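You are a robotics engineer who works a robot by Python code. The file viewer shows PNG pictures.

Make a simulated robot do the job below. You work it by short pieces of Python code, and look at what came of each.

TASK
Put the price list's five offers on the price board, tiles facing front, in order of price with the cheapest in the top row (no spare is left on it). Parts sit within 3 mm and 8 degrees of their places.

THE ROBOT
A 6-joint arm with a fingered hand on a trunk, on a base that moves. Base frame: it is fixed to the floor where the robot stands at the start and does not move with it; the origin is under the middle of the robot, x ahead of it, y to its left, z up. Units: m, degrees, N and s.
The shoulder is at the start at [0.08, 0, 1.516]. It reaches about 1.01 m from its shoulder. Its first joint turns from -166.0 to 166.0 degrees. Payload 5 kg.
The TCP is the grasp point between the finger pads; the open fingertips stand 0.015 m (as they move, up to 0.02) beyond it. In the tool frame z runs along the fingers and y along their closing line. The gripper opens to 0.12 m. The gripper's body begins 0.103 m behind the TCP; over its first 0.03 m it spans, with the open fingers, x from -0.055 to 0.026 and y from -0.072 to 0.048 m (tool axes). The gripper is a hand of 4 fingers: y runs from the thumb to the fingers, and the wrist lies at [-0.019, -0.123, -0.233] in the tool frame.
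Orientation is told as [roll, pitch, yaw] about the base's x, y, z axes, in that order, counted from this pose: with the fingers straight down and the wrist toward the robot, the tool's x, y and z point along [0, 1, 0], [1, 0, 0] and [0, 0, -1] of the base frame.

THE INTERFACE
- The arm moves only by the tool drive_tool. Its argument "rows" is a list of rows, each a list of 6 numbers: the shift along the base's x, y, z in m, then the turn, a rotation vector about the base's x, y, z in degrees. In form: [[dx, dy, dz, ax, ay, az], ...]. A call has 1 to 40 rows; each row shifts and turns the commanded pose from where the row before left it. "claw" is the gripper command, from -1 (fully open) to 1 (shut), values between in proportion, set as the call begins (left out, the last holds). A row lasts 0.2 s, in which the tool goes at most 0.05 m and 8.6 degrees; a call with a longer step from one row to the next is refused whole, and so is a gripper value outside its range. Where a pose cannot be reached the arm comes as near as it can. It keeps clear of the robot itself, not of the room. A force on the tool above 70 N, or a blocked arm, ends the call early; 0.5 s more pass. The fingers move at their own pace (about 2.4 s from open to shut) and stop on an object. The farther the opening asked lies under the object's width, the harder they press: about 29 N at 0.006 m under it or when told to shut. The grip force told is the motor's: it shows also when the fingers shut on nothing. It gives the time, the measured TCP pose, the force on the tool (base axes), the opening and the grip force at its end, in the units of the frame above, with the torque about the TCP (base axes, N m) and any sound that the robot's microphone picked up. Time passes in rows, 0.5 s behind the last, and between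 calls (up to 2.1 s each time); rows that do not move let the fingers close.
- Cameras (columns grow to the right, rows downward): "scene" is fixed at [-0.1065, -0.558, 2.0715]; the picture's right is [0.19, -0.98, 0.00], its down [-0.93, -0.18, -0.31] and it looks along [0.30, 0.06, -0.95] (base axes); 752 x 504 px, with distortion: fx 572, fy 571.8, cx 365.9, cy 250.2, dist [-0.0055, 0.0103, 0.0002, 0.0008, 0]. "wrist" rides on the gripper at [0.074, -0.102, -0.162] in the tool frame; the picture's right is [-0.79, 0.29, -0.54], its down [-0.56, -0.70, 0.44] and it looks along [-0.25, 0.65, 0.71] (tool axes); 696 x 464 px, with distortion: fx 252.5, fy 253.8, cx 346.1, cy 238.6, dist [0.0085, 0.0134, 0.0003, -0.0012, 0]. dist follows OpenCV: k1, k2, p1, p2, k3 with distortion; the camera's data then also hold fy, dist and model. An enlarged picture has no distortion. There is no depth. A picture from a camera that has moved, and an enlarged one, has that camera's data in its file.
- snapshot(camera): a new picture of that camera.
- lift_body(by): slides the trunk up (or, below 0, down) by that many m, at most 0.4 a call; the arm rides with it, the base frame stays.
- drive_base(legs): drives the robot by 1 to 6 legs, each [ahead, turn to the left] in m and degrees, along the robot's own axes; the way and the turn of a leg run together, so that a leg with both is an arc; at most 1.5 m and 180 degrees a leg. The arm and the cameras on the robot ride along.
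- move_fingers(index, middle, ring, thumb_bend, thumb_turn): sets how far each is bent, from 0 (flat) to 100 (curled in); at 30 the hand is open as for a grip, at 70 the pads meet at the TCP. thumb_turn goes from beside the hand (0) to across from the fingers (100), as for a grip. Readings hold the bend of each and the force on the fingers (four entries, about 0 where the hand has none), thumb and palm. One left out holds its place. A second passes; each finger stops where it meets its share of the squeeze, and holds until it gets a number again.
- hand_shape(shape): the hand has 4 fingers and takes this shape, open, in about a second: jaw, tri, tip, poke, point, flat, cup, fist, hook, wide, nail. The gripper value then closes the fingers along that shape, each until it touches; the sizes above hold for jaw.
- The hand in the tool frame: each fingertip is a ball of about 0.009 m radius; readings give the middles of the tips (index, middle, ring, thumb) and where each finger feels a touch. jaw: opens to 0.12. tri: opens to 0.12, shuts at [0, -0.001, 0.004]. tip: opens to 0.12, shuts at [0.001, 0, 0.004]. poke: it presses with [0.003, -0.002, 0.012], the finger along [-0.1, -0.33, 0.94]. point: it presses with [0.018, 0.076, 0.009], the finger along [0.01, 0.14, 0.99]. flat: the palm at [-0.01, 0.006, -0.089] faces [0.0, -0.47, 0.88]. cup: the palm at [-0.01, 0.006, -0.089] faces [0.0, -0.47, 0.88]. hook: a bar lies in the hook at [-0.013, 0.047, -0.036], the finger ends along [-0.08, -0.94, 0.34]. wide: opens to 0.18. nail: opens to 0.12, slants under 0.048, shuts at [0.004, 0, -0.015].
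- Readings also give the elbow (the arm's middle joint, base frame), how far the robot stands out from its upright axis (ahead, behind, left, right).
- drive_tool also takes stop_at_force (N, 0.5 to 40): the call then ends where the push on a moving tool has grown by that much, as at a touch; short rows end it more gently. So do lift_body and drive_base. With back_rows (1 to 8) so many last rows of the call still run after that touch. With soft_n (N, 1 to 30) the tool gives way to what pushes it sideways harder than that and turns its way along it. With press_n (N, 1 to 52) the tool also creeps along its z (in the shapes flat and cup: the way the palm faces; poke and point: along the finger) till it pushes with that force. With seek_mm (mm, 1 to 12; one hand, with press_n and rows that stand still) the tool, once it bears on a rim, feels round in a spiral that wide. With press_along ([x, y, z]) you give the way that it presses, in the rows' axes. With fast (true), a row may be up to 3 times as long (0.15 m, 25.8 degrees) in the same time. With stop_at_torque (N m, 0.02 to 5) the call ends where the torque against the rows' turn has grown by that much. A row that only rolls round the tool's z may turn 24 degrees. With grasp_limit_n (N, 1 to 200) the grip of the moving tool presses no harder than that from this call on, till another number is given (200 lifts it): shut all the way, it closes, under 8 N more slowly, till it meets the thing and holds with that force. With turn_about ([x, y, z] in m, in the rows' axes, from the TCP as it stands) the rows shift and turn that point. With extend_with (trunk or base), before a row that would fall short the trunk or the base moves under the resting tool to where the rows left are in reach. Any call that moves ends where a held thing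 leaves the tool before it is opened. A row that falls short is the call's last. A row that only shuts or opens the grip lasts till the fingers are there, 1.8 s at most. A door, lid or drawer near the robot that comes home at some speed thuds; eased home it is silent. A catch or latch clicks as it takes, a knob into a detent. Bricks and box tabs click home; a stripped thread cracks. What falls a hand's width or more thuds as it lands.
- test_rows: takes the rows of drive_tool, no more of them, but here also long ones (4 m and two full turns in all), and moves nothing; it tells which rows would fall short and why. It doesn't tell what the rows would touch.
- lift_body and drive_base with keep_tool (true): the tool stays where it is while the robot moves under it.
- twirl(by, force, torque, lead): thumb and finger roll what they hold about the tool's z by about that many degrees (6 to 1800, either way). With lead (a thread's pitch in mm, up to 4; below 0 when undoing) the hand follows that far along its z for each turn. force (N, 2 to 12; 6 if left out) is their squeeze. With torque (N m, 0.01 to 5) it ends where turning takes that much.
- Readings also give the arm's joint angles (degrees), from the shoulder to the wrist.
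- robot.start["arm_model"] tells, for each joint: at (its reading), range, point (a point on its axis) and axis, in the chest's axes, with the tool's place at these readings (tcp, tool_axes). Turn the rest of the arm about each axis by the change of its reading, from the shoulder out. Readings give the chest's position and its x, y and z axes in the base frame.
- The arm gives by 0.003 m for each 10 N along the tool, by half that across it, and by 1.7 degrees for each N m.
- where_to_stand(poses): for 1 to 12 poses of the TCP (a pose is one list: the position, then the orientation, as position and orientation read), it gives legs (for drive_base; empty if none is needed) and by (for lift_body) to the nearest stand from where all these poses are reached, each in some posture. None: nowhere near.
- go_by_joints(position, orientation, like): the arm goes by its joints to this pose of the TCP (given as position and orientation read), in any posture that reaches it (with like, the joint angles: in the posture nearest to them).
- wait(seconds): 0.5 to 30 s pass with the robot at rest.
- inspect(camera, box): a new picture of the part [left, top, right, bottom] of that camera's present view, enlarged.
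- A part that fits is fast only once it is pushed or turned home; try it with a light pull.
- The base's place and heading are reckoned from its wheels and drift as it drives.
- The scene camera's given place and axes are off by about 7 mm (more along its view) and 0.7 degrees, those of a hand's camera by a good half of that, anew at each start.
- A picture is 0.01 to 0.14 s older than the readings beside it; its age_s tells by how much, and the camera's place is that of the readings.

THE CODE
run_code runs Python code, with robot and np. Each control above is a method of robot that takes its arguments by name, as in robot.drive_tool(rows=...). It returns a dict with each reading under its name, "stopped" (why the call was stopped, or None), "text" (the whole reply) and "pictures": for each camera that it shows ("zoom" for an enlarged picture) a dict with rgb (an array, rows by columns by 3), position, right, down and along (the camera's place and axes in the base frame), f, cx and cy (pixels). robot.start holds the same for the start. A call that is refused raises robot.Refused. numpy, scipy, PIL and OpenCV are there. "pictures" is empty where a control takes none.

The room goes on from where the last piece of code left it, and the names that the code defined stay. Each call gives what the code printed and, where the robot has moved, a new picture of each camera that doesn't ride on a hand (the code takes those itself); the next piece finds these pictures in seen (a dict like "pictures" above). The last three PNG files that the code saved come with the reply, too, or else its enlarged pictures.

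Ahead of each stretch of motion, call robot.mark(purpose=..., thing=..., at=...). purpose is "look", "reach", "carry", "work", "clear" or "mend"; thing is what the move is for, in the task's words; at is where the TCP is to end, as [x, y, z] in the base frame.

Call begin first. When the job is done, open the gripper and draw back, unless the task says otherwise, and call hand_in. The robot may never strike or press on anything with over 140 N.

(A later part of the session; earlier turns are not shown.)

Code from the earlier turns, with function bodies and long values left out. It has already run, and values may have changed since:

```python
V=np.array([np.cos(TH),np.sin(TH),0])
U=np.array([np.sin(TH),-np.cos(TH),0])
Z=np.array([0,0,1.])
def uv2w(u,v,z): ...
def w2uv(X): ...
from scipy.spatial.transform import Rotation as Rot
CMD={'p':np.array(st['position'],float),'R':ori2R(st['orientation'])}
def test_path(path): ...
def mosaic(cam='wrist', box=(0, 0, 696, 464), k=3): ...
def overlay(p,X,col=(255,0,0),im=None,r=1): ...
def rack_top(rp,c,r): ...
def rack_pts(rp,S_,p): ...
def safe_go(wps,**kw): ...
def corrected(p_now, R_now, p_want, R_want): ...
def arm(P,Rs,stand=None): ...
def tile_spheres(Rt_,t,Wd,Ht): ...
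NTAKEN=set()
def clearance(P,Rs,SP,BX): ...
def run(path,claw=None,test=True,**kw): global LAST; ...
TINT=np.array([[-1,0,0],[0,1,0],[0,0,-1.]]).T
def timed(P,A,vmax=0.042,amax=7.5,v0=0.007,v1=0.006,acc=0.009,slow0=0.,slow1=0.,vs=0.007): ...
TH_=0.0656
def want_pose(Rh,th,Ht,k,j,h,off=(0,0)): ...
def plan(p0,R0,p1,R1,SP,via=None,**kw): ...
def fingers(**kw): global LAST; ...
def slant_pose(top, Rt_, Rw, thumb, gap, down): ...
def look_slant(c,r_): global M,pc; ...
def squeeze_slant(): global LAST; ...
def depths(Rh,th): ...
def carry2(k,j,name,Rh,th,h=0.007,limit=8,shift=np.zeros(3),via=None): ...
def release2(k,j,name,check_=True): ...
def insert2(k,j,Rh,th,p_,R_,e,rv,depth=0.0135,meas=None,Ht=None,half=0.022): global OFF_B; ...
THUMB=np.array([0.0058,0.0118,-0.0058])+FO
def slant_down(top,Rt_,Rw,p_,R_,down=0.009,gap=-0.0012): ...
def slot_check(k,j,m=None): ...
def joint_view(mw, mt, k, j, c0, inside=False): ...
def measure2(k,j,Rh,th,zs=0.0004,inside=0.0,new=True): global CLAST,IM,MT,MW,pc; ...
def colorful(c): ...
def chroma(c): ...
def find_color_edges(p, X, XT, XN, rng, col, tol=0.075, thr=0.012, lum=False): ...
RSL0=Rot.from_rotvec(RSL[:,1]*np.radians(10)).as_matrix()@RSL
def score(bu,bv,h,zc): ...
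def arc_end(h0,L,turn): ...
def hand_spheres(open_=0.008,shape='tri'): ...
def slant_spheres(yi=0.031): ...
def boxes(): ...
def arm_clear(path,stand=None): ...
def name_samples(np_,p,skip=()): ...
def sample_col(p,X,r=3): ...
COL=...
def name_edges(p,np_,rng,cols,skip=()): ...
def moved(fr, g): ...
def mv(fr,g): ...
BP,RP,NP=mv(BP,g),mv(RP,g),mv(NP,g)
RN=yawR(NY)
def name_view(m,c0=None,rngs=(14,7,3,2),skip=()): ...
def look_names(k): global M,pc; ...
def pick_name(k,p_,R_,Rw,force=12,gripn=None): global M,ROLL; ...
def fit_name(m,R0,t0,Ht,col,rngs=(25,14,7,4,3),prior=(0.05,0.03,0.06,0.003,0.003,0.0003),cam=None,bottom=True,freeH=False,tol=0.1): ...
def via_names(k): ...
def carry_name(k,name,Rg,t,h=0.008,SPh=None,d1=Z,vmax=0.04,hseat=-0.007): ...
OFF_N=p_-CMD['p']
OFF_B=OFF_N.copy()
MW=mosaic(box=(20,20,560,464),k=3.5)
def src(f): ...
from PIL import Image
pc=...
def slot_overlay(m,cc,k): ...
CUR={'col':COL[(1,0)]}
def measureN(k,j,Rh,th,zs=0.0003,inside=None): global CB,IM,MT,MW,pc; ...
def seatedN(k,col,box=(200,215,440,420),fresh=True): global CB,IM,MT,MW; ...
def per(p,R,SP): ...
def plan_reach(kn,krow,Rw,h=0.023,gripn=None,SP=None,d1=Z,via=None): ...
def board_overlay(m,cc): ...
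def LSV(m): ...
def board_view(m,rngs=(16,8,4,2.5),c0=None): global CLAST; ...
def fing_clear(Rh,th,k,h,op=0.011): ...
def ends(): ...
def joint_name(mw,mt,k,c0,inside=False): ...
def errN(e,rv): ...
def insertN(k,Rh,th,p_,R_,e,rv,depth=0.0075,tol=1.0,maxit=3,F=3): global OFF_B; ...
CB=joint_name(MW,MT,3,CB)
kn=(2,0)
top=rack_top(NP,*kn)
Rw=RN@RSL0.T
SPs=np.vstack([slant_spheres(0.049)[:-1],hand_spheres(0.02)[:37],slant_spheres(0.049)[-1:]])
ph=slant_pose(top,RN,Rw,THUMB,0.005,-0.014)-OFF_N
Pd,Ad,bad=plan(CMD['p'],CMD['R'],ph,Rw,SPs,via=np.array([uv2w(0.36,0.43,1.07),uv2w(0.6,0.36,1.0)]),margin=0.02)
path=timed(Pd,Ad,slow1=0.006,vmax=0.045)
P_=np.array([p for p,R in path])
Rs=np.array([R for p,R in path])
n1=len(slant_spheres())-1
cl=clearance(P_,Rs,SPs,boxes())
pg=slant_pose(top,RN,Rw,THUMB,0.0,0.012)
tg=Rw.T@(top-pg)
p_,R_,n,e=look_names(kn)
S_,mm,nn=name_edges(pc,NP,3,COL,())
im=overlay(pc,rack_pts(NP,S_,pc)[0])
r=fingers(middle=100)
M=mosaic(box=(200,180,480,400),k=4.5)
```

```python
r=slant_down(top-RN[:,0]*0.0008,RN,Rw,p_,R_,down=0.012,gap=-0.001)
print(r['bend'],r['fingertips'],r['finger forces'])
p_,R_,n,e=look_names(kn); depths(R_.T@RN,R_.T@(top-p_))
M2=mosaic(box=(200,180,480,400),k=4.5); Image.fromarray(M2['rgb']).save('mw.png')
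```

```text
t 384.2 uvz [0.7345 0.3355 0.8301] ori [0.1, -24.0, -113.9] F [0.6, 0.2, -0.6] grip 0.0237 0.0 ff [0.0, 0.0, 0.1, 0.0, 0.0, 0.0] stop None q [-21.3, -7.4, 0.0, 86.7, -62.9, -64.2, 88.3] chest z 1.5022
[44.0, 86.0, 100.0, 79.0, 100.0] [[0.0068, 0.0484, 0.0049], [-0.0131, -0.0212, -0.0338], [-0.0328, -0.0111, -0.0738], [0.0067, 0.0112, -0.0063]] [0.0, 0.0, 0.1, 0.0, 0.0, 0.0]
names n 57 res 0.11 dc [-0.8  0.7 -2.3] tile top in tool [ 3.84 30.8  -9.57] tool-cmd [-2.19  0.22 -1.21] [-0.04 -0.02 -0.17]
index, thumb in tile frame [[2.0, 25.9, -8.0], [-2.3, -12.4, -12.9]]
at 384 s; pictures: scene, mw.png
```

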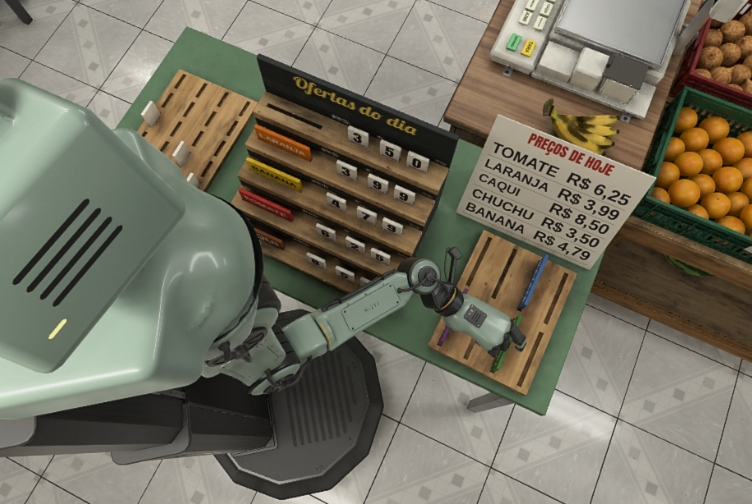

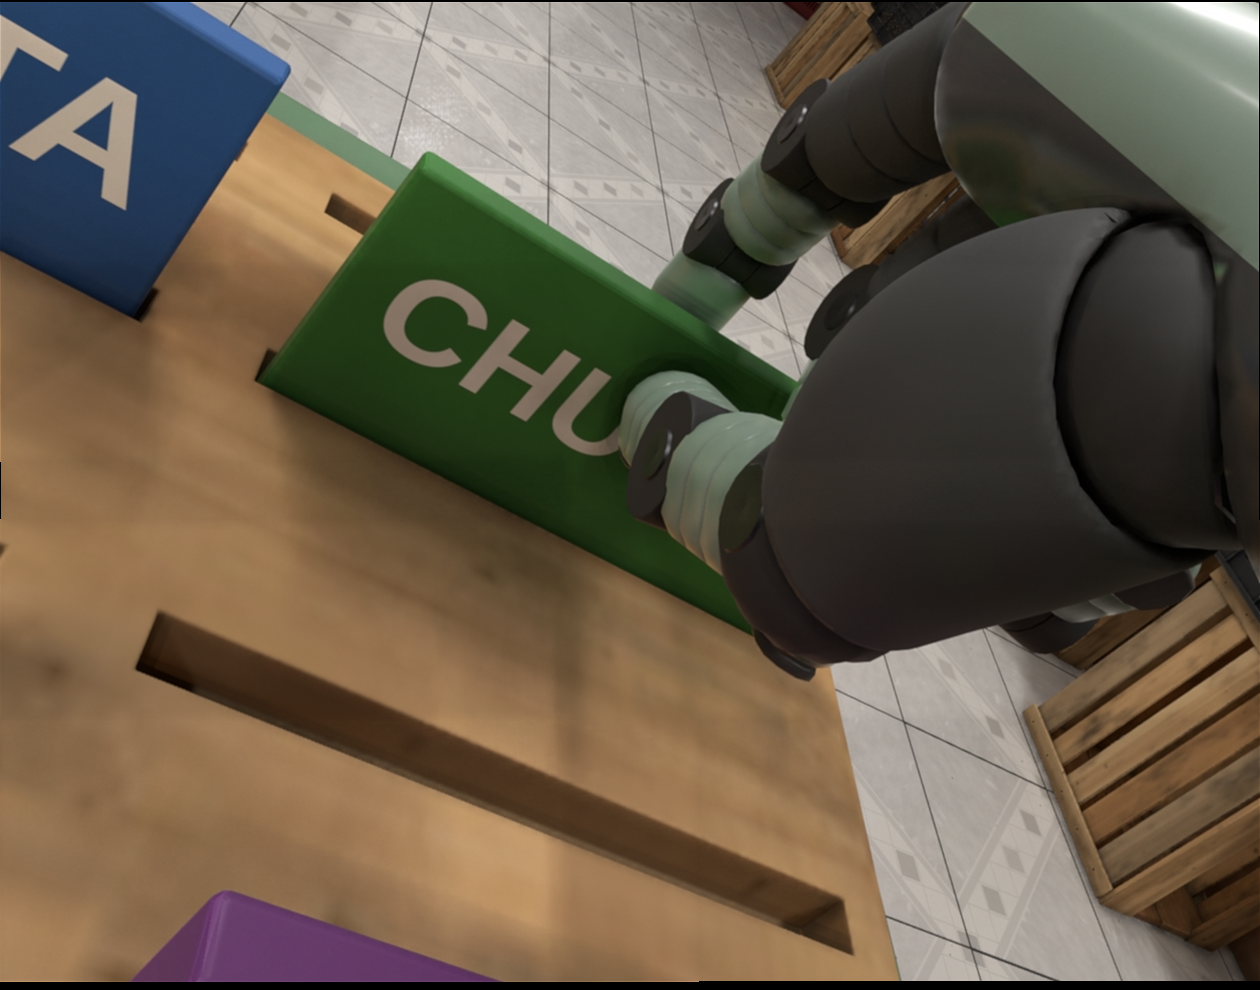

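```python
r=fingers(index=64,middle=86)
r=robot.wait(seconds=1.0); LAST=r; print(r['bend'],r['fingertips'],r['finger forces'],r.get('touch'),r['force'])
p_,R_,n,e=look_names(kn); depths(R_.T@RN,R_.T@(top-p_))
M2=mosaic(box=(200,180,480,400),k=4.5); Image.fromarray(M2['rgb']).save('mw.png')
```

```text
t 385.5 bend [53.0, 86.0, 100.0, 80.0, 100.0] tips [[0.0098, 0.0333, 0.0066], [-0.0124, -0.016, -0.0343], [-0.0328, -0.0111, -0.0738], [0.0056, 0.0124, -0.0061]] ff [1.9, 0.1, 0.1, 0.0, 1.9, 0.0] touch [[0.008, 0.0282, -0.0012], None, None, [0.0059, 0.0191, -0.0032]] F [0.9, 0.1, 0.8] grip 0.0096 2.0 fingers None
[54.0, 86.0, 100.0, 79.0, 100.0] [[0.0093, 0.0304, 0.0067], [-0.0119, -0.0165, -0.0349], [-0.0328, -0.0111, -0.0738], [0.0056, 0.0101, -0.0042]] [1.0, 0.0, 0.0, 0.1, 1.1, 0.0] [[0.0079, 0.0244, 0.0016], None, None, [0.0043, 0.0156, -0.0041]] [0.0, -1.0, 0.2]
names n 47 res 0.11 dc [-0.8  0.6 -2.6] tile top in tool [ 3.84 30.98 -8.97] tool-cmd [-2.57  0.26 -0.75] [-0.08  0.06 -0.17]
index, thumb in tile frame [[-2.4, 10.1, -16.5], [-1.3, -13.1, -14.8]]
at 386 s; pictures: scene, mw.png
```

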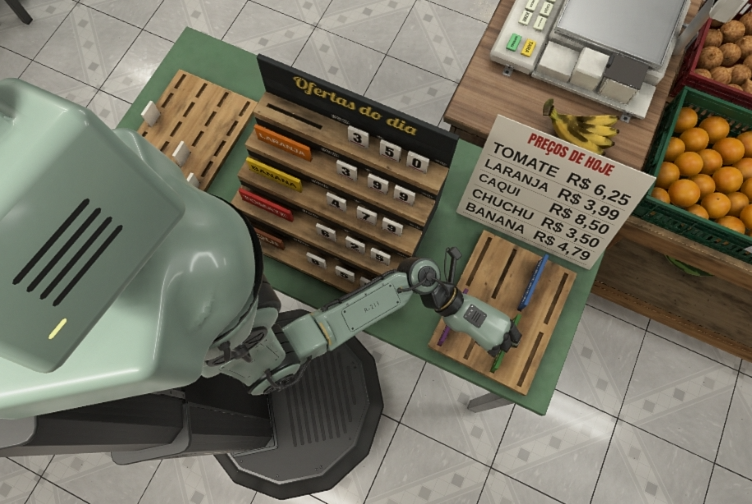

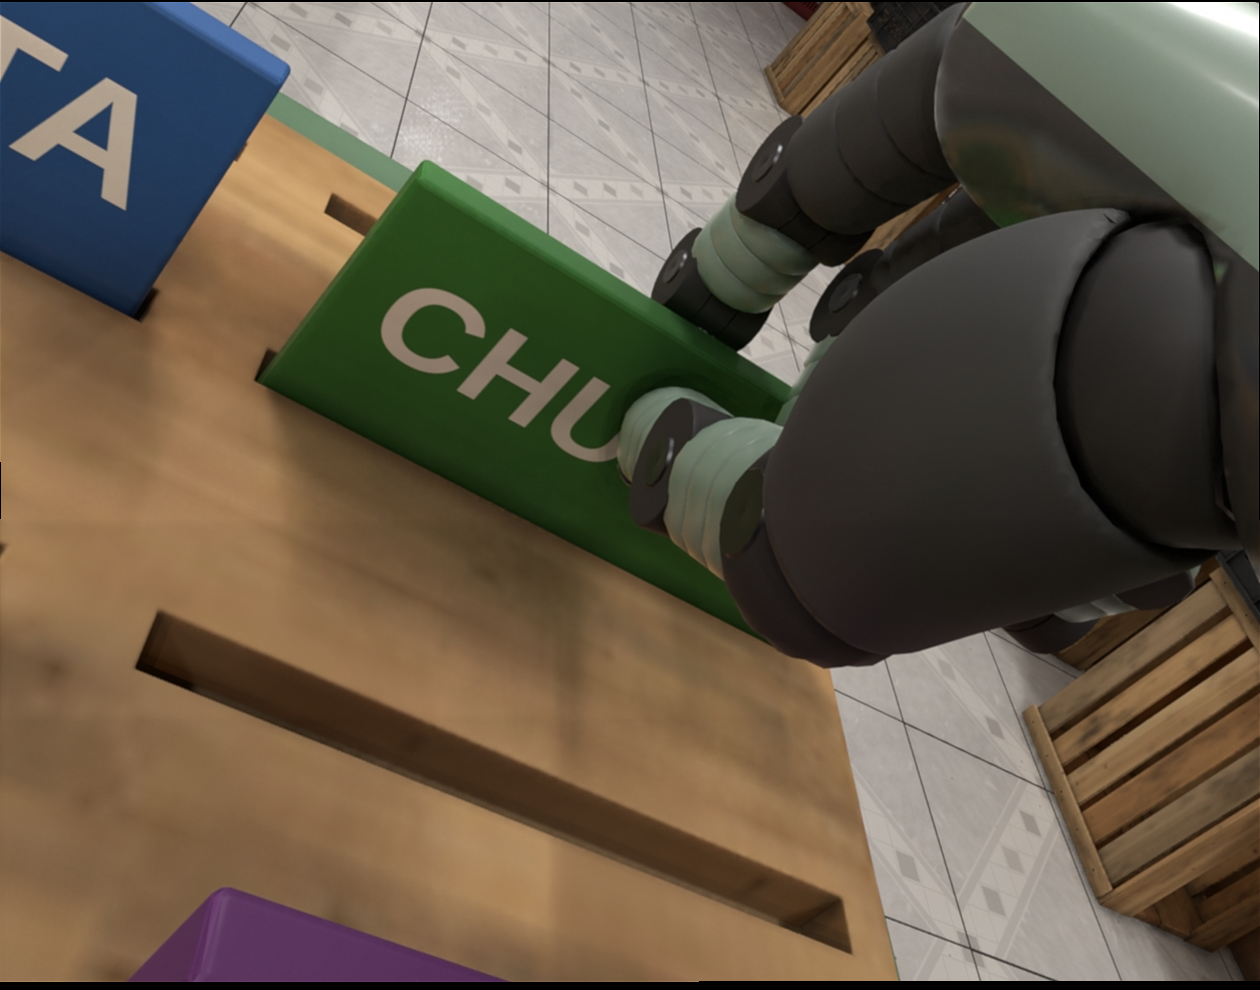

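```python
r=fingers(index=66,thumb_bend=81)
p_,R_,n,e=look_names(kn); depths(R_.T@RN,R_.T@(top-p_))
M2=mosaic(box=(200,180,480,400),k=4.5); Image.fromarray(M2['rgb']).save('mw.png'); print(r['text'][:700])
```

```text
t 387.3 bend [52.0, 86.0, 100.0, 80.0, 100.0] tips [[0.0097, 0.0322, 0.0071], [-0.0117, -0.0148, -0.0354], [-0.0328, -0.0111, -0.0738], [0.0059, 0.0145, -0.0059]] ff [4.8, 0.0, 0.0, 0.1, 5.2, 0.0] touch [[0.0093, 0.0289, -0.0033], None, None, [0.0059, 0.0201, -0.0028]] F [-0.1, 0.1, -0.3] grip 0.0083 4.6 fingers None
names n 55 res 0.10 dc [-0.9  0.6 -2.6] tile top in tool [ 3.89 31.05 -9.33] tool-cmd [-2.53  0.21 -1.08] [-0.01  0.05 -0.19]
index, thumb in tile frame [[-2.5, 12.0, -16.5], [-1.2, -9.7, -11.8]]
clock: 387.3
position: [0.1403, -0.7944, 0.8306]
orientation: [0.1, -24.0, -113.9]
force: [-0.1, 0.1, -0.3]
mean force: [0.04, -0.1, 0.42]
moment: [0.01, -0.02, -0.03]
grip_width: 0.0083
finger_force: 4.6
shape: fingers
bend: [52.0, 86.0, 100.0, 80.0, 100.0]
finger forces: [4.8, 0.0, 0.0, 0.1, 5.2, 0.0]
fingertips: [[0.0097, 0.0322, 0.0071], [-0.0117, -0.0148, -0.0354], [-0.0328, -0.0111, -0.0738], [0.0059, 0.0145, -0.0059]]
touch: [[0.0093, 0.0289, -0.0033], -, -, [0.0059, 0.0201, -0.0028]]
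joint angles: [-21.3, -7.4, 0.0, 86.7, -62.9, -64.2, 88.3]
elbow: [-0.0138, -0.3539, 1.0959]
trunk travel left (down, up): [-0.782, 0.058]
robot x, y, heading: [-0.0309, -0.2905, -68.7]
stands out: [0.57
at 387 s; pictures: scene, mw.png
```

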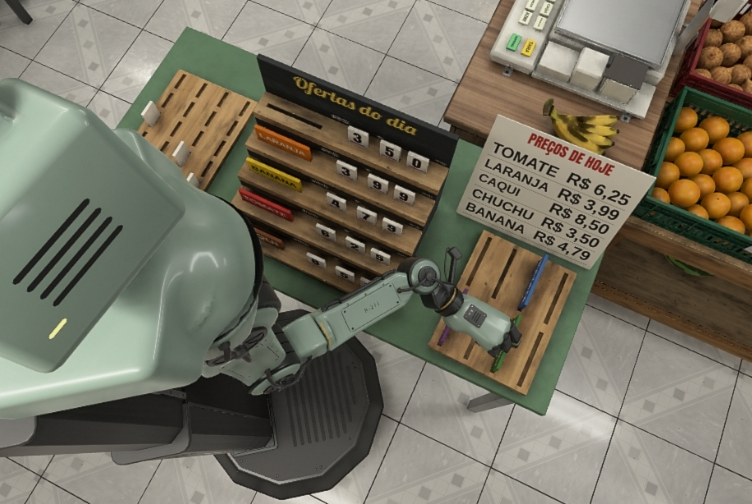

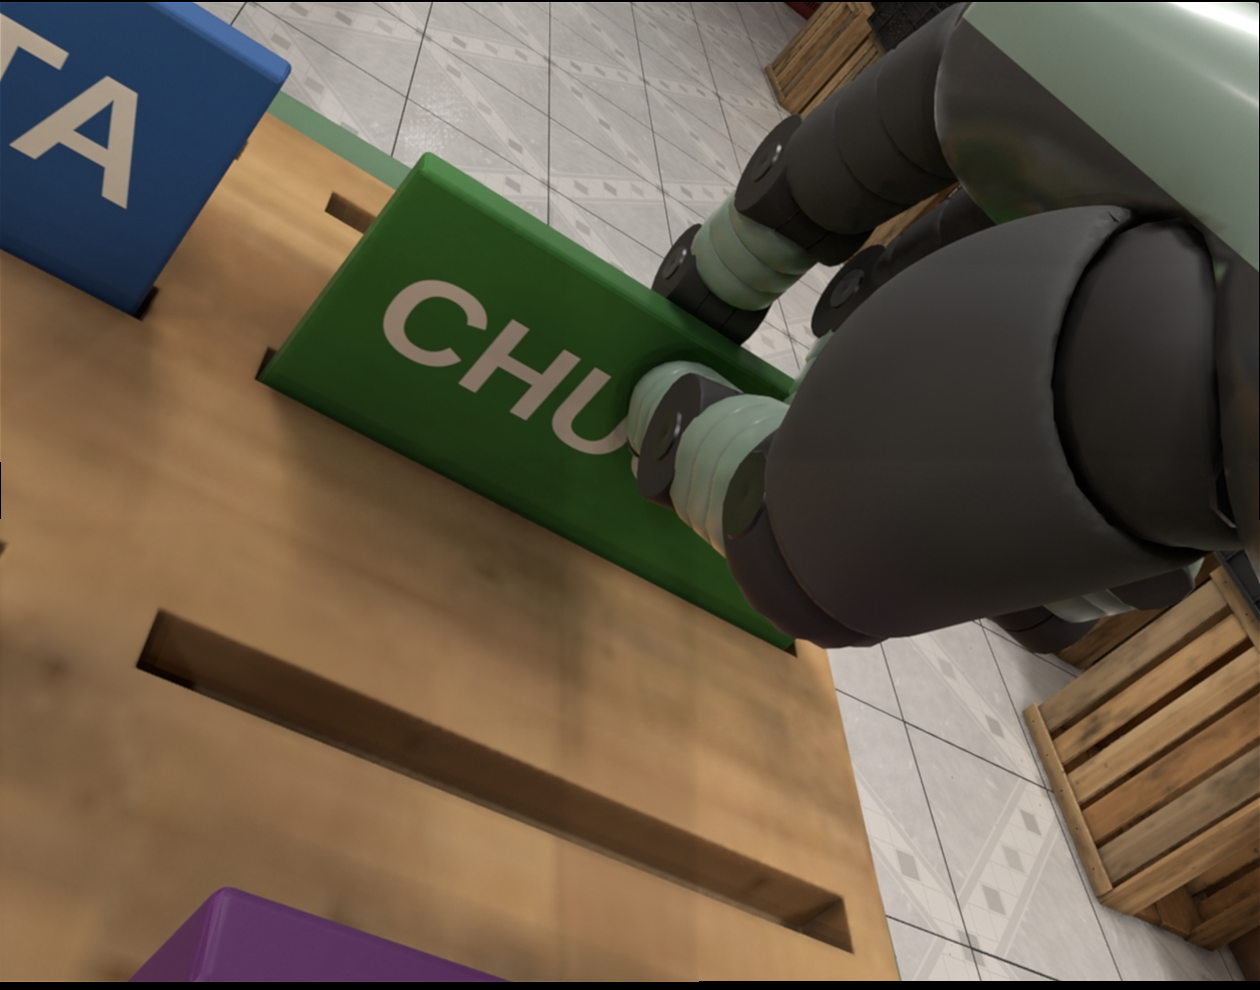

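```python
Rg=R_.T@RN; tg=R_.T@(top-p_); CUR['col']=COL[kn]
robot.mark(purpose='carry',thing='CHUCHU name tile',at=[float(x) for x in want_pose(Rg,tg,TH_,4,0,-0.0135)[0]])
p0=CMD['p']
r=run([(p0+Z*d_,CMD['R']) for d_ in(0.002,0.006,0.012,0.018,0.023,0.025)]); NTAKEN.add(kn)
print(r['bend'],r['fingertips'],r['finger forces'],r.get('touch'))
BOXS=(245,205,425,355); CUR['box']=BOXS
MT=mosaic(box=BOXS,k=6)
Rh,th,IM=fit_name(MT,Rg,tg,TH_,CUR['col'],prior=(0.08,0.05,0.08,0.003,0.003,0.001)); depths(Rh,th)
print('was',np.degrees(Rot.from_matrix(TINT.T@Rg).as_rotvec()).round(2),(tg*1000).round(2))
Image.fromarray(IM).save('ov.png')
```

```text
t 388.8 uvz [0.7349 0.3354 0.8543] ori [-0.1, -24.1, -113.9] F [0.1, 0.7, -0.7] grip 0.0088 4.4 ff [4.3, 0.0, 0.0, 0.0, 4.5, 0.0] stop None q [-21.2, -8.3, 0.0, 91.7, -61.2, -66.1, 84.1] chest z 1.5021
[52.0, 86.0, 100.0, 79.0, 100.0] [[0.0097, 0.0322, 0.0071], [-0.0117, -0.0148, -0.0354], [-0.0328, -0.0111, -0.0738], [0.0053, 0.013, -0.0062]] [4.3, 0.0, 0.0, 0.0, 4.5, 0.0] [[0.0078, 0.0279, -0.0013], None, None, [0.0063, 0.0196, -0.0028]]
held: rot [-21.24   1.86   9.67] top [ 3.79 31.02 -8.71] H 65.60 {'top': 33, 'bot': 60, 'left': 34, 'right': 3} res 0.06
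index, thumb in tile frame [[-2.0, 11.2, -16.5], [-1.6, -11.9, -11.0]]
was [-23.99   1.24   6.53] [ 3.89 31.05 -9.33]
at 389 s; pictures: scene, ov.png
```

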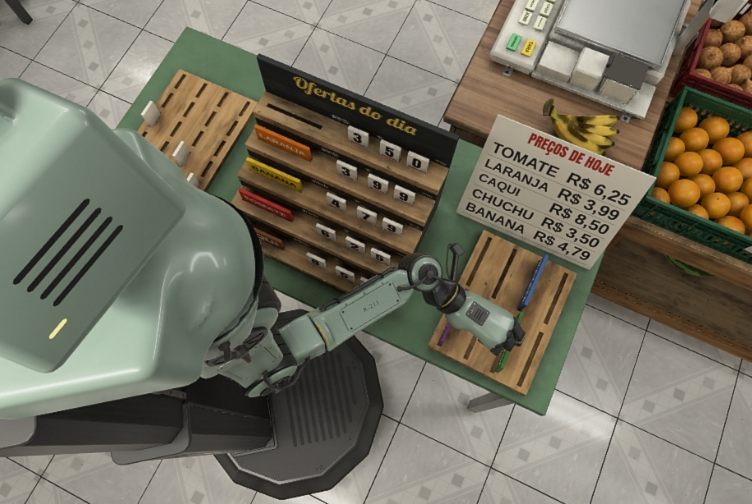

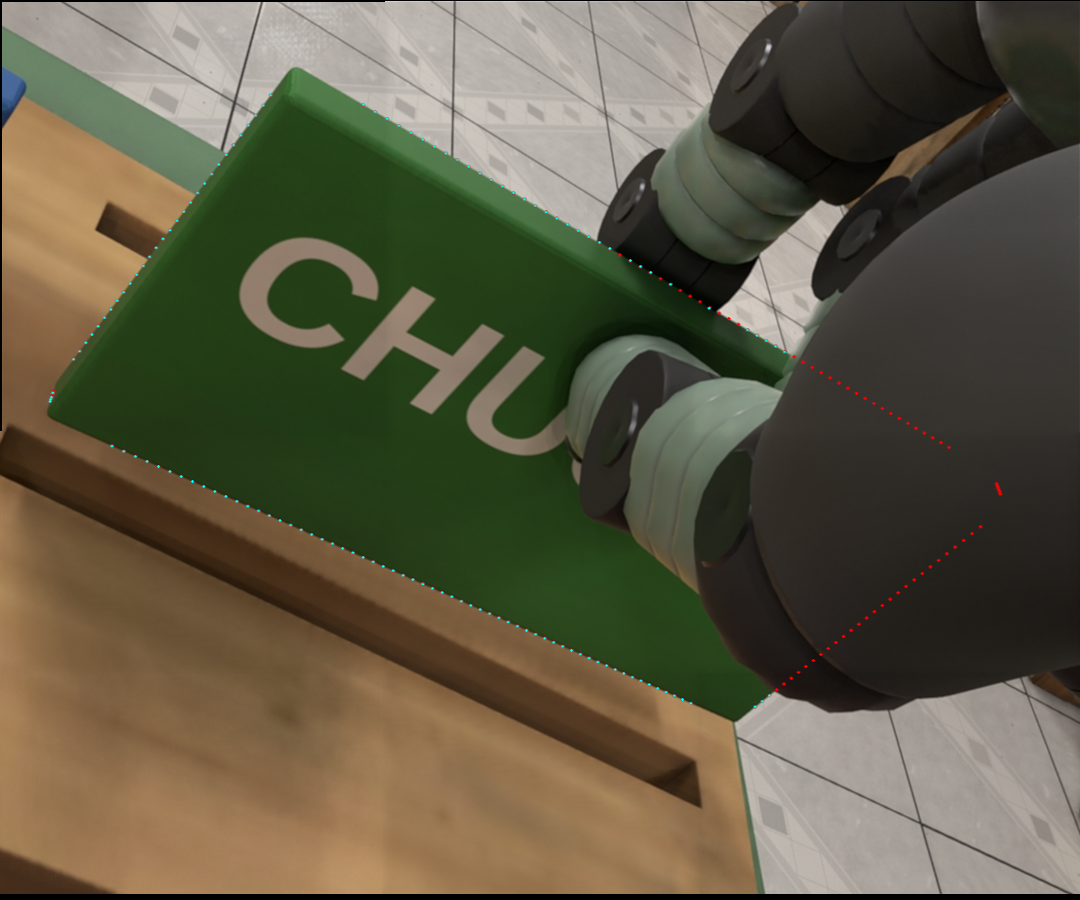

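```python
SPh=slant_spheres(0.033); SPh[:,0]+=np.r_[[0.0015]*10,[0]*(len(SPh)-10)]
for h in (0.01,-0.0135):
    p,R=want_pose(Rh,th,TH_,4,0,h); c_=clearance(p[None],R[None],SPh,boxes())[0]; print((np.sort(c_)[:8]*1000).round(1),np.argsort(c_)[:8])
print(OFF_B)
OFFB=uv2w(0,0,0)*0+ (U*0.0+V*(-0.0022)+Z*(-0.0024))
p1,R1=want_pose(Rh,th,TH_,4,0,0.010,off=(0.0007,-0.003)); p1=p1-OFFB
SP=np.vstack([SPh,tile_spheres(Rh,th,0.13,0.066)])
d1=(Z-0.6*V)/np.linalg.norm(Z-0.6*V)
Pd,Ad,bad=plan(CMD['p'],CMD['R'],p1,R1,SP,via=np.array([uv2w(0.6,0.34,1.02),uv2w(0.36,0.42,1.11)]),margin=0.022,d1=d1)
path=timed(Pd,Ad,vmax=0.034,amax=6,acc=0.006,slow1=0.008)
P_=np.array([p for p,R in path]); Rs=np.array([R for p,R in path]); n1=len(SPh)
cl=clearance(P_+OFFB,Rs,SP,boxes()); print('bad',bad,'arm',arm_clear(path))
for i in range(len(path)): print(i,w2uv(P_[i]).round(3),'hand %.0f cam %.0f tile %.0f'%(cl[i,:n1-1].min()*1000,cl[i,n1-1]*1000,cl[i,n1:].min()*1000), 'tile lean',np.degrees(np.arccos((Rs[i]@Rh)[2,2])).round(1))
print(test_path(path)['text'][:100])
```

```text
[ 6.7  6.9  7.2  7.4  7.8  8.9 10.1 18.9] [3 2 1 0 4 5 6 7]
[ 6.7  6.9  7.2  7.4  7.8  8.9 10.1 17.8] [3 2 1 0 4 5 6 7]
[-0.002   0.0011 -0.002 ]
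plan: len 0.71 worst short 0.0001 J2min -13 J6max 97.3 J1 -97..-21 Dmax 0.578 zmax 1.086
bad 0.0001116307521553013 arm 0.09884303729343137
0 [0.735 0.337 0.859] hand 58 cam 67 tile 17 tile lean 2.7
1 [0.732 0.338 0.871] hand 64 cam 67 tile 25 tile lean 2.7
2 [0.724 0.342 0.886] hand 69 cam 64 tile 22 tile lean 2.6
3 [0.71  0.347 0.903] hand 74 cam 62 tile 27 tile lean 2.4
4 [0.69  0.356 0.922] hand 84 cam 65 tile 49 tile lean 2.2
5 [0.666 0.366 0.941] hand 97 cam 53 tile 65 tile lean 2.0
6 [0.641 0.377 0.96 ] hand 108 cam 51 tile 66 tile lean 1.8
7 [0.616 0.387 0.979] hand 112 cam 65 tile 80 tile lean 1.7
8 [0.592 0.397 0.999] hand 105 cam 76 tile 101 tile lean 1.6
9 [0.568 0.408 1.019] hand 105 cam 90 tile 77 tile lean 1.5
10 [0.544 0.417 1.039] hand 102 cam 104 tile 58 tile lean 1.3
11 [0.518 0.427 1.057] hand 96 cam 117 tile 36 tile lean 1.2
12 [0.49  0.435 1.071] hand 86 cam 132 tile 25 tile lean 1.1
13 [0.461 0.443 1.079] hand 77 cam 146 tile 21 tile lean 0.9
14 [0.432 0.45  1.083] hand 72 cam 159 tile 26 tile lean 0.8
15 [0.401 0.457 1.085] hand 64 cam 171 tile 28 tile lean 0.6
16 [0.37  0.465 1.086] hand 56 cam 181 tile 28 tile lean 0.5
17 [0.338 0.473 1.085] hand 48 cam 189 tile 25 tile lean 0.4
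18 [0.306 0.481 1.084] hand 39 cam 194 tile 26 tile lean 0.3
19 [0.274 0.49  1.082] hand 31 cam 198 tile 24 tile lean 0.2
20 [0.243 0.499 1.08 ] hand 35 cam 200 tile 22 tile lean 0.1
21 [0.214 0.508 1.078] hand 34 cam 199 tile 23 tile lean 0.1
22 [0.19  0.516 1.075] hand 26 cam 198 tile 20 tile lean 0.0
23 [0.172 0.523 1.072] hand 20 cam 197 tile 18 tile lean 0.0
24 [0.16  0.528 1.069] hand 15 cam 195 tile 14 tile lean 0.0
25 [0.154 0.531 1.066] hand 12 cam 193 tile 11 tile lean 0.0
code133:13: RuntimeWarning: invalid value encountered in arccos
  for i in range(len(path)): print(i,w2uv(P_[i]).round(3),'hand %.0f cam %.0f tile %.0f'%(cl[i,:n1-1].min()*1000,cl[i,n1-1]*1000,cl[i,n1:].min()*1000), 'tile lean',np.degrees(np.arccos((Rs[i]@Rh)[2,2])).round(1))
26 [0.152 0.533 1.063] hand 10 cam 190 tile 9 tile lean nan
every row is in reach
fingertips at the last pose, as now bent (base frame): [[0.511, -0.287, 1.07],
at 389 s; pictures: scene
```

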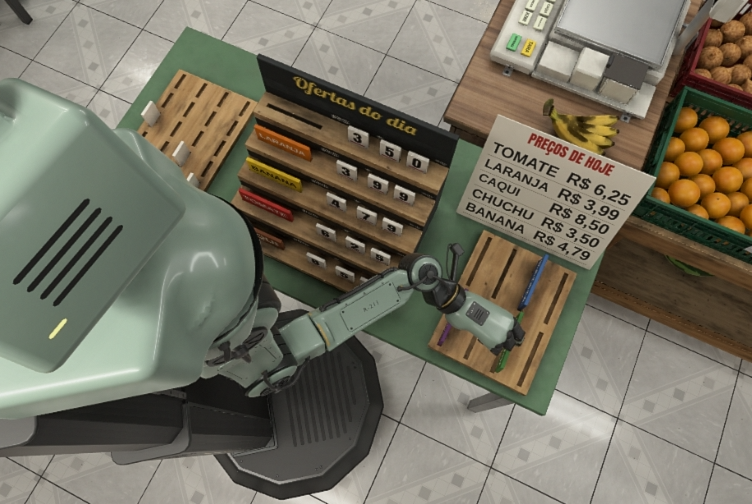

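```python
r=run(path); print(r['bend'],r['fingertips'],r['finger forces'],r.get('touch'))
MT=mosaic(box=BOXS,k=6)
Rh,th,IM=fit_name(MT,Rh,th,TH_,CUR['col'],prior=(0.08,0.05,0.08,0.003,0.003,0.002)); depths(Rh,th)
Rh,th,p_,R_,e,rv=measureN(4,0,Rh,th)
Image.fromarray(IM).save('ov.png'); Image.fromarray(slot_overlay(MT,CB,4)).save('ov3.png'); Image.fromarray(board_overlay(MW,CB)).resize((1260,1036)).save('ov2.png')
```

```text
t 394.8 uvz [0.1524 0.5317 1.0657] ori [-0.2, -21.4, -25.1] F [0.4, 0.0, -0.7] grip 0.0086 4.4 ff [4.2, 0.0, 0.0, 0.1, 4.3, 0.0] stop None q [-96.6, -2.7, 0.0, 123.9, -43.7, -80.4, 43.8] chest z 1.5022
[52.0, 86.0, 100.0, 79.0, 100.0] [[0.0097, 0.0322, 0.0071], [-0.0117, -0.0148, -0.0354], [-0.0328, -0.0111, -0.0738], [0.0048, 0.0143, -0.0061]] [4.2, 0.0, 0.0, 0.1, 4.3, 0.0] [[0.0084, 0.0281, 0.0], None, None, [0.0063, 0.0198, -0.0038]]
held: rot [-21.69   1.96  10.11] top [ 3.98 31.38 -8.45] H 65.60 {'top': 33, 'bot': 60, 'left': 36, 'right': 3} res 0.06
index, thumb in tile frame [[-1.8, 10.9, -16.3], [-0.8, -11.2, -10.6]]
board n 37 res 0.09 joint [(31, 0.1), (228, 0.1), (21, 0.1)] dc [0.3 1.  0.8] held: rot [-21.7    1.95  10.1 ] top [ 3.98 31.41 -8.42] H 65.60 {'top': 33, 'bot': 60, 'left': 36, 'right': 3} res 0.07
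tile foot vs slot (mm) [ 0.94 -4.7  10.07] rot [-0.38  0.19  0.4 ] | tool-cmd [ 0.48 -3.93 -2.24] [ 0.11 -0.13 -0.04]
at 395 s; pictures: scene, ov.png, ov3.png, ov2.png
```

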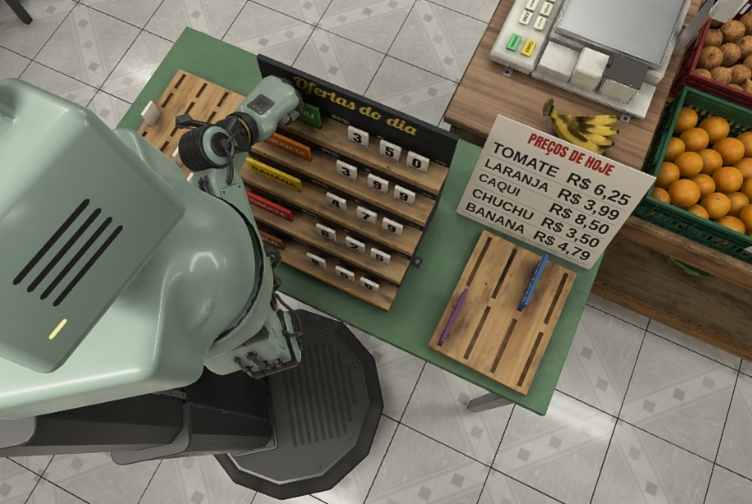

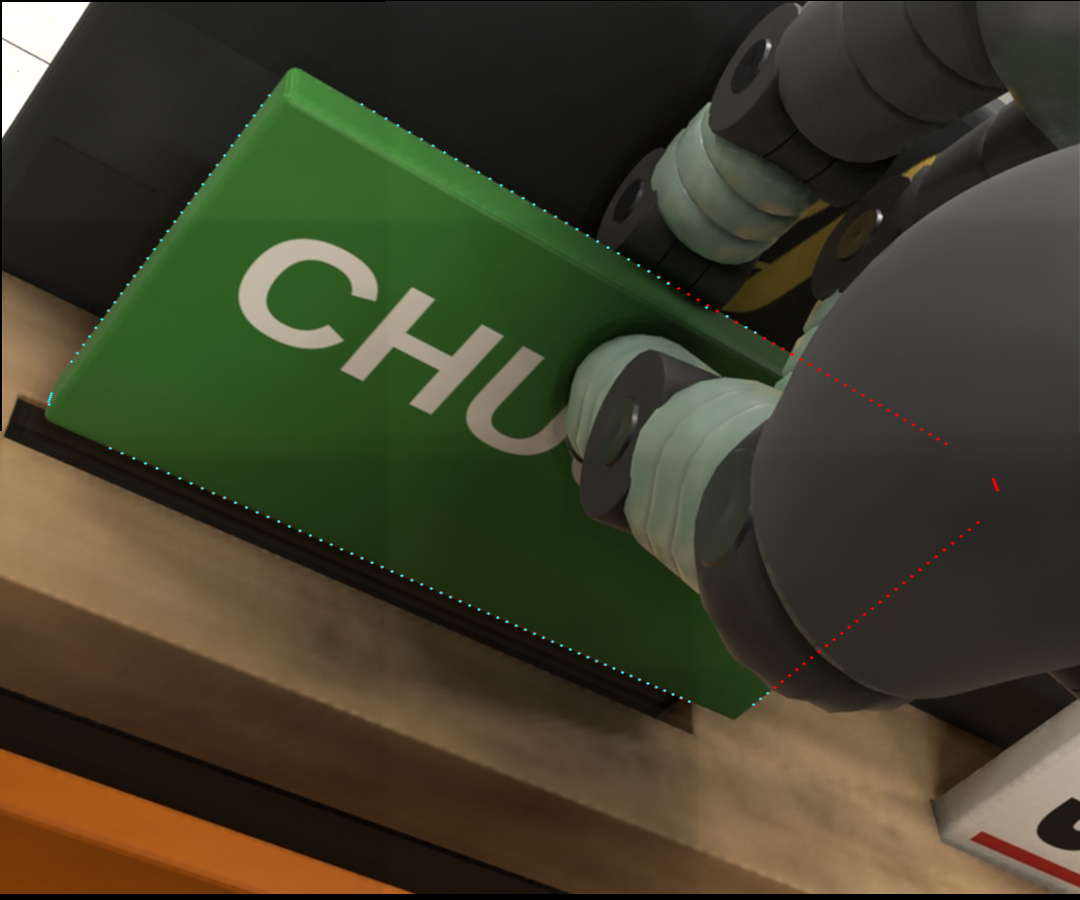

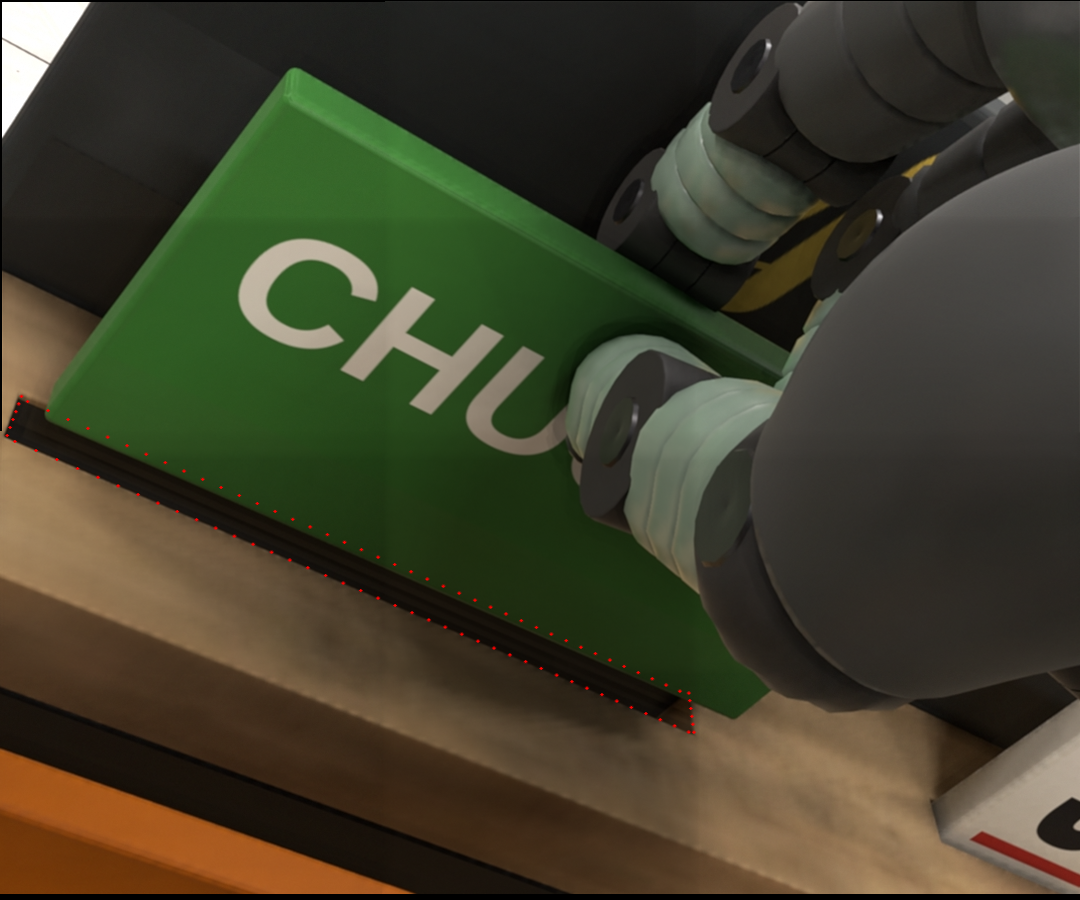

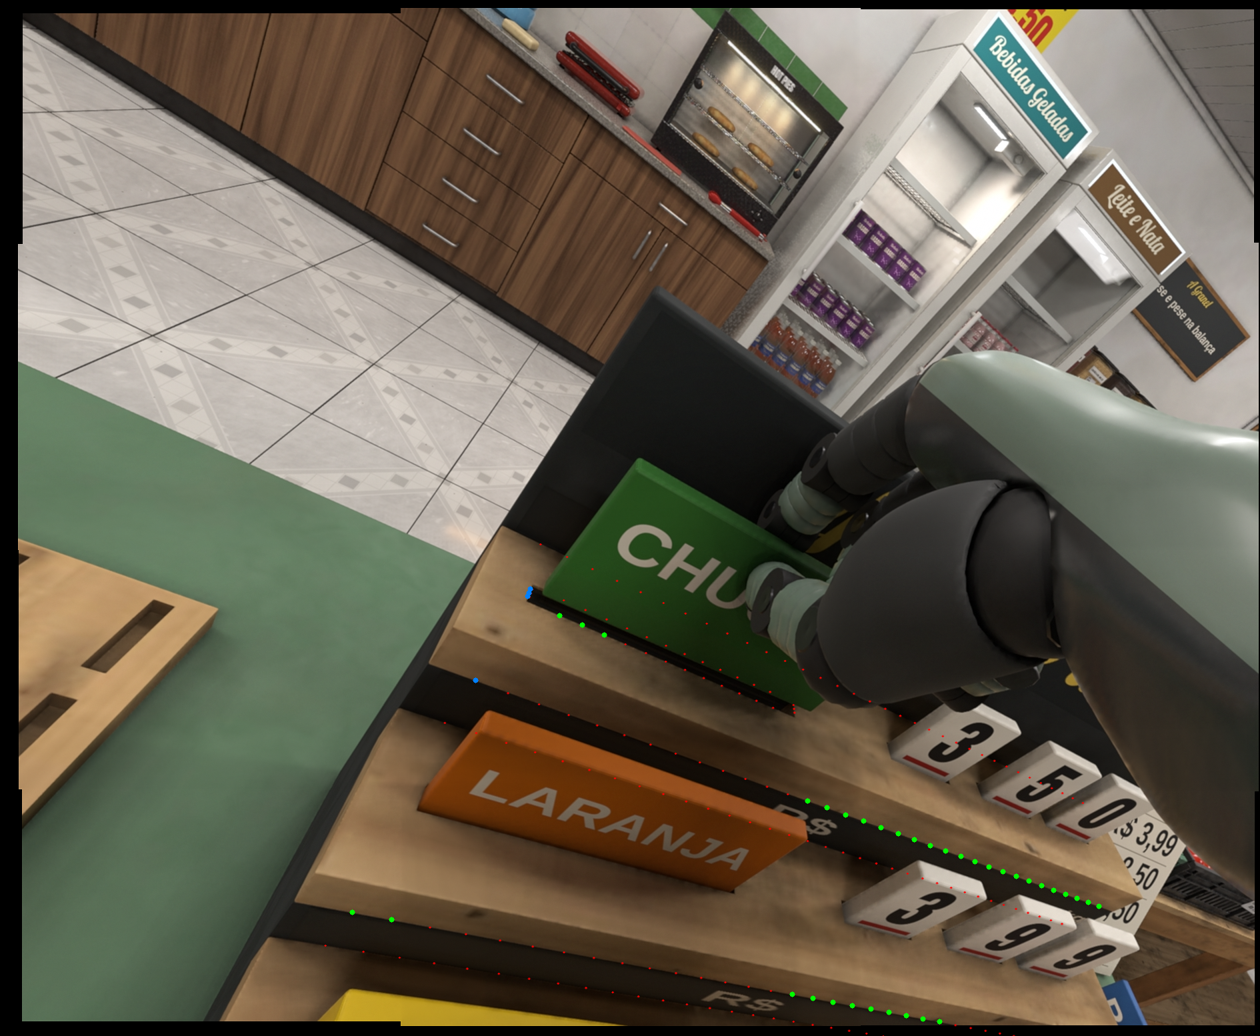

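```python
BOXS=(228,205,425,355); CUR['box']=BOXS
Rh,th,p_,R_,e,rv=measureN(4,0,Rh,th)
OFFS=(0.0005,0.0)
safe_go([corrected(p_,R_,*want_pose(Rh,th,TH_,4,0,0.0024,OFFS))],step=0.008,nmin=3)
Rh,th,p_,R_,e,rv=measureN(4,0,Rh,th)
Image.fromarray(IM).save('ov.png'); Image.fromarray(slot_overlay(MT,CB,4)).save('ov3.png')
```

```text
board n 41 res 0.09 joint [(34, 0.16), (229, 0.1), (31, 0.17)] dc [0.6 1.  1.2] held: rot [-21.71   1.96  10.11] top [ 3.98 31.42 -8.42] H 65.60 {'top': 32, 'bot': 60, 'left': 36, 'right': 3} res 0.08
tile foot vs slot (mm) [ 1.38 -4.55  9.9 ] rot [-0.44  0.21  0.41] | tool-cmd [ 0.94 -3.74 -2.39] [ 0.15 -0.07 -0.04]
t 395.6 uvz [0.1515 0.5373 1.0566] ori [-0.4, -22.1, -25.7] F [0.5, 0.7, -0.6] grip 0.0086 4.1 ff [4.2, 0.0, 0.0, 0.0, 4.3, 0.1] stop None q [-96.7, -2.5, 0.0, 121.9, -44.9, -79.1, 45.5] chest z 1.5022
board n 26 res 0.07 joint [(21, 0.19), (229, 0.1), (24, 0.24)] dc [0.1 1.1 0.6] held: rot [-21.71   2.04  10.15] top [ 3.97 31.37 -8.46] H 65.60 {'top': 33, 'bot': 47, 'left': 36, 'right': 3} res 0.06
tile foot vs slot (mm) [-0.51  1.2   2.22] rot [ 0.23 -0.04 -0.1 ] | tool-cmd [-0.13 -2.65 -2.69] [-0.03 -0.26 -0.19]
at 396 s; pictures: scene, ov.png, ov3.png
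```

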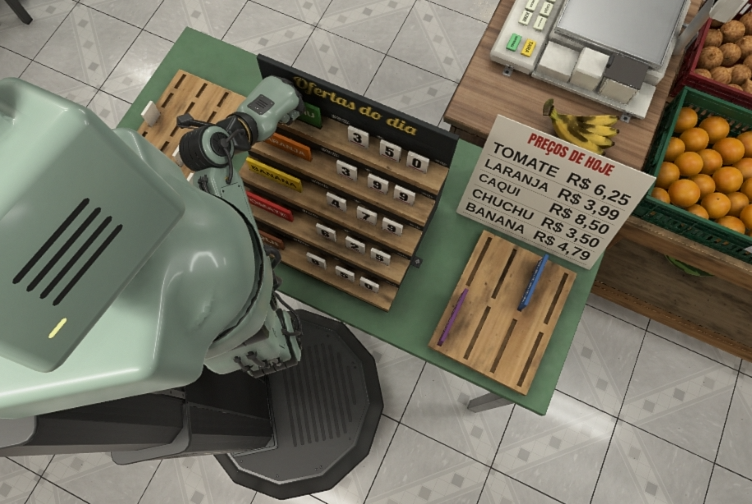

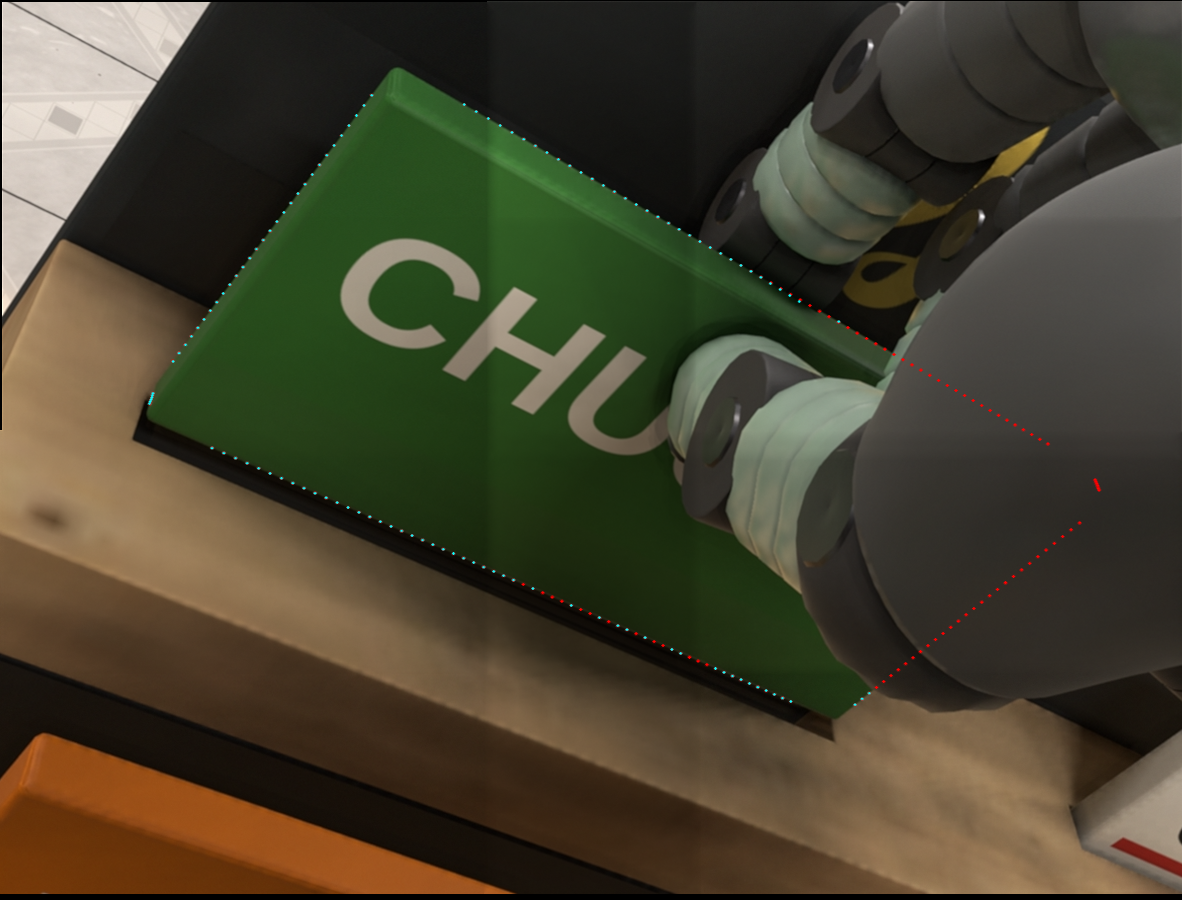

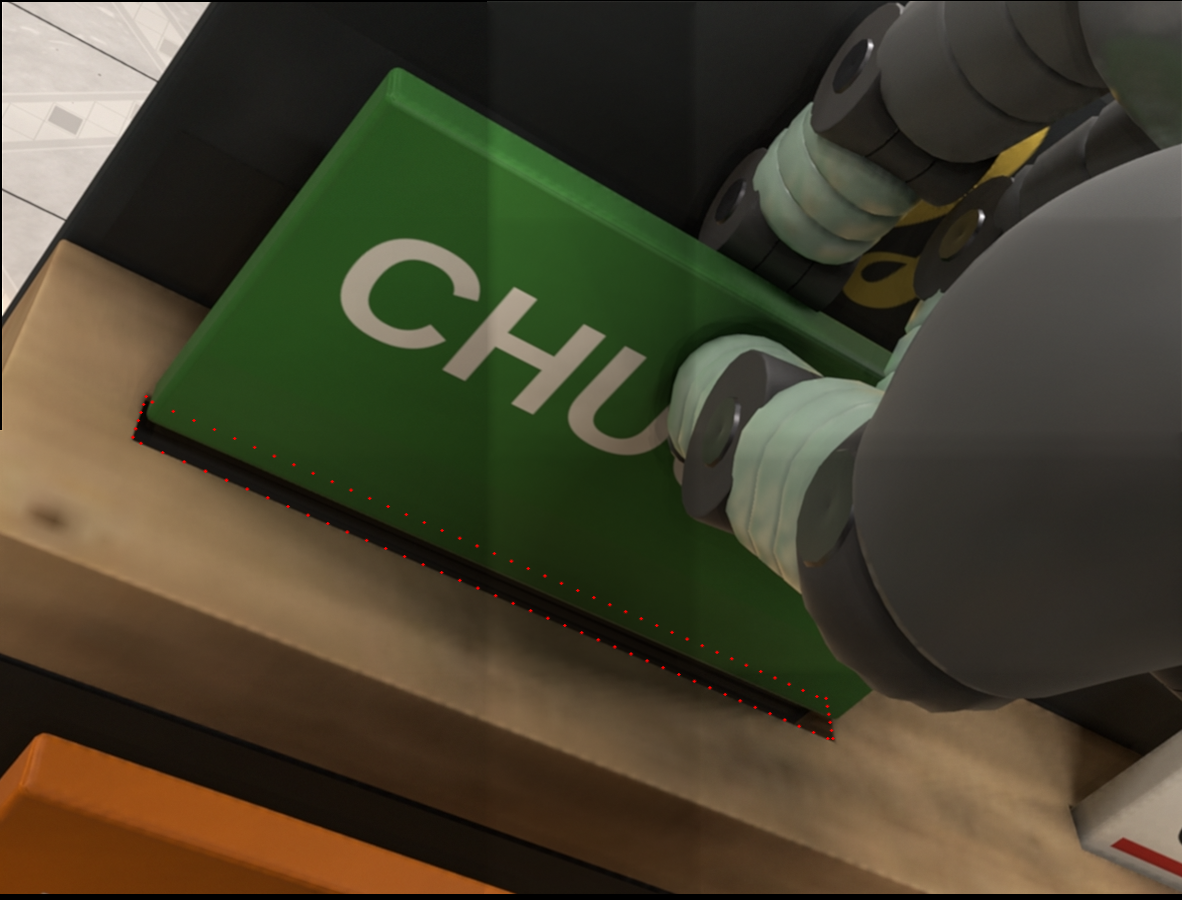

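```python
for it in range(3):
    if errN(e,rv)<0.8+0.15*it: break
    safe_go([corrected(p_,R_,*want_pose(Rh,th,TH_,4,0,0.0018,OFFS))],step=0.008,nmin=2)
    Rh,th,p_,R_,e,rv=measureN(4,0,Rh,th)
t1=corrected(p_,R_,*want_pose(Rh,th,TH_,4,0,0.001,OFFS))
r=run([t1]+[(t1[0]-Z*d_,t1[1]) for d_ in(0.002,0.005)],stop_at_force=2.5)
print(r['finger forces'])
Rh2,th2,p_,R_,e,rv=measureN(4,0,Rh,th,0.001,inside=True)
Image.fromarray(IM).save('ov.png'); Image.fromarray(slot_overlay(MT,CB,4)).save('ov3.png')
```

```text
t 396.2 uvz [0.1513 0.537  1.0581] ori [-0.3, -21.9, -25.6] F [0.1, 0.6, -0.8] grip 0.0086 4.0 ff [4.1, 0.1, 0.0, 0.1, 4.4, 0.0] stop None q [-96.8, -2.7, 0.0, 122.1, -44.9, -79.1, 45.5] chest z 1.5021
board n 28 res 0.06 joint [(23, 0.19), (229, 0.1), (20, 0.14)] dc [-0.7  2.1  0.5] held: rot [-21.69   2.04  10.2 ] top [ 3.98 31.31 -8.56] H 65.60 {'top': 33, 'bot': 56, 'left': 36, 'right': 3} res 0.06
tile foot vs slot (mm) [ 0.23 -0.12  2.47] rot [ 0.22 -0.01 -0.  ] | tool-cmd [-0.42 -2.86 -2.18] [-0.08 -0.46 -0.25]
t 397.3 uvz [0.1505 0.5369 1.0499] ori [0.0, -21.3, -25.7] F [0.1, 0.9, 0.8] grip 0.0086 4.6 ff [4.3, 0.0, 0.0, 0.0, 4.4, 0.0] stop None q [-96.4, -2.8, 0.0, 121.4, -44.1, -78.7, 45.8] chest z 1.5022
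[4.3, 0.0, 0.0, 0.0, 4.4, 0.0]
board n 31 res 0.03 joint [(30, 0.09), (223, 0.11)] dc [-0.2  2.6  1. ] held: rot [-21.68   2.03  10.32] top [ 4.01 31.34 -8.56] H 58.91 {'top': 37, 'bot': 0, 'left': 29, 'right': 0} res 0.07
tile foot vs slot (mm) [ 0.28 -0.12 -4.67] rot [-0.25  0.14  0.19] | tool-cmd [-0.48 -2.82 -2.74] [ 0.15 -0.24 -0.17]
at 397 s; pictures: scene, ov.png, ov3.png
```

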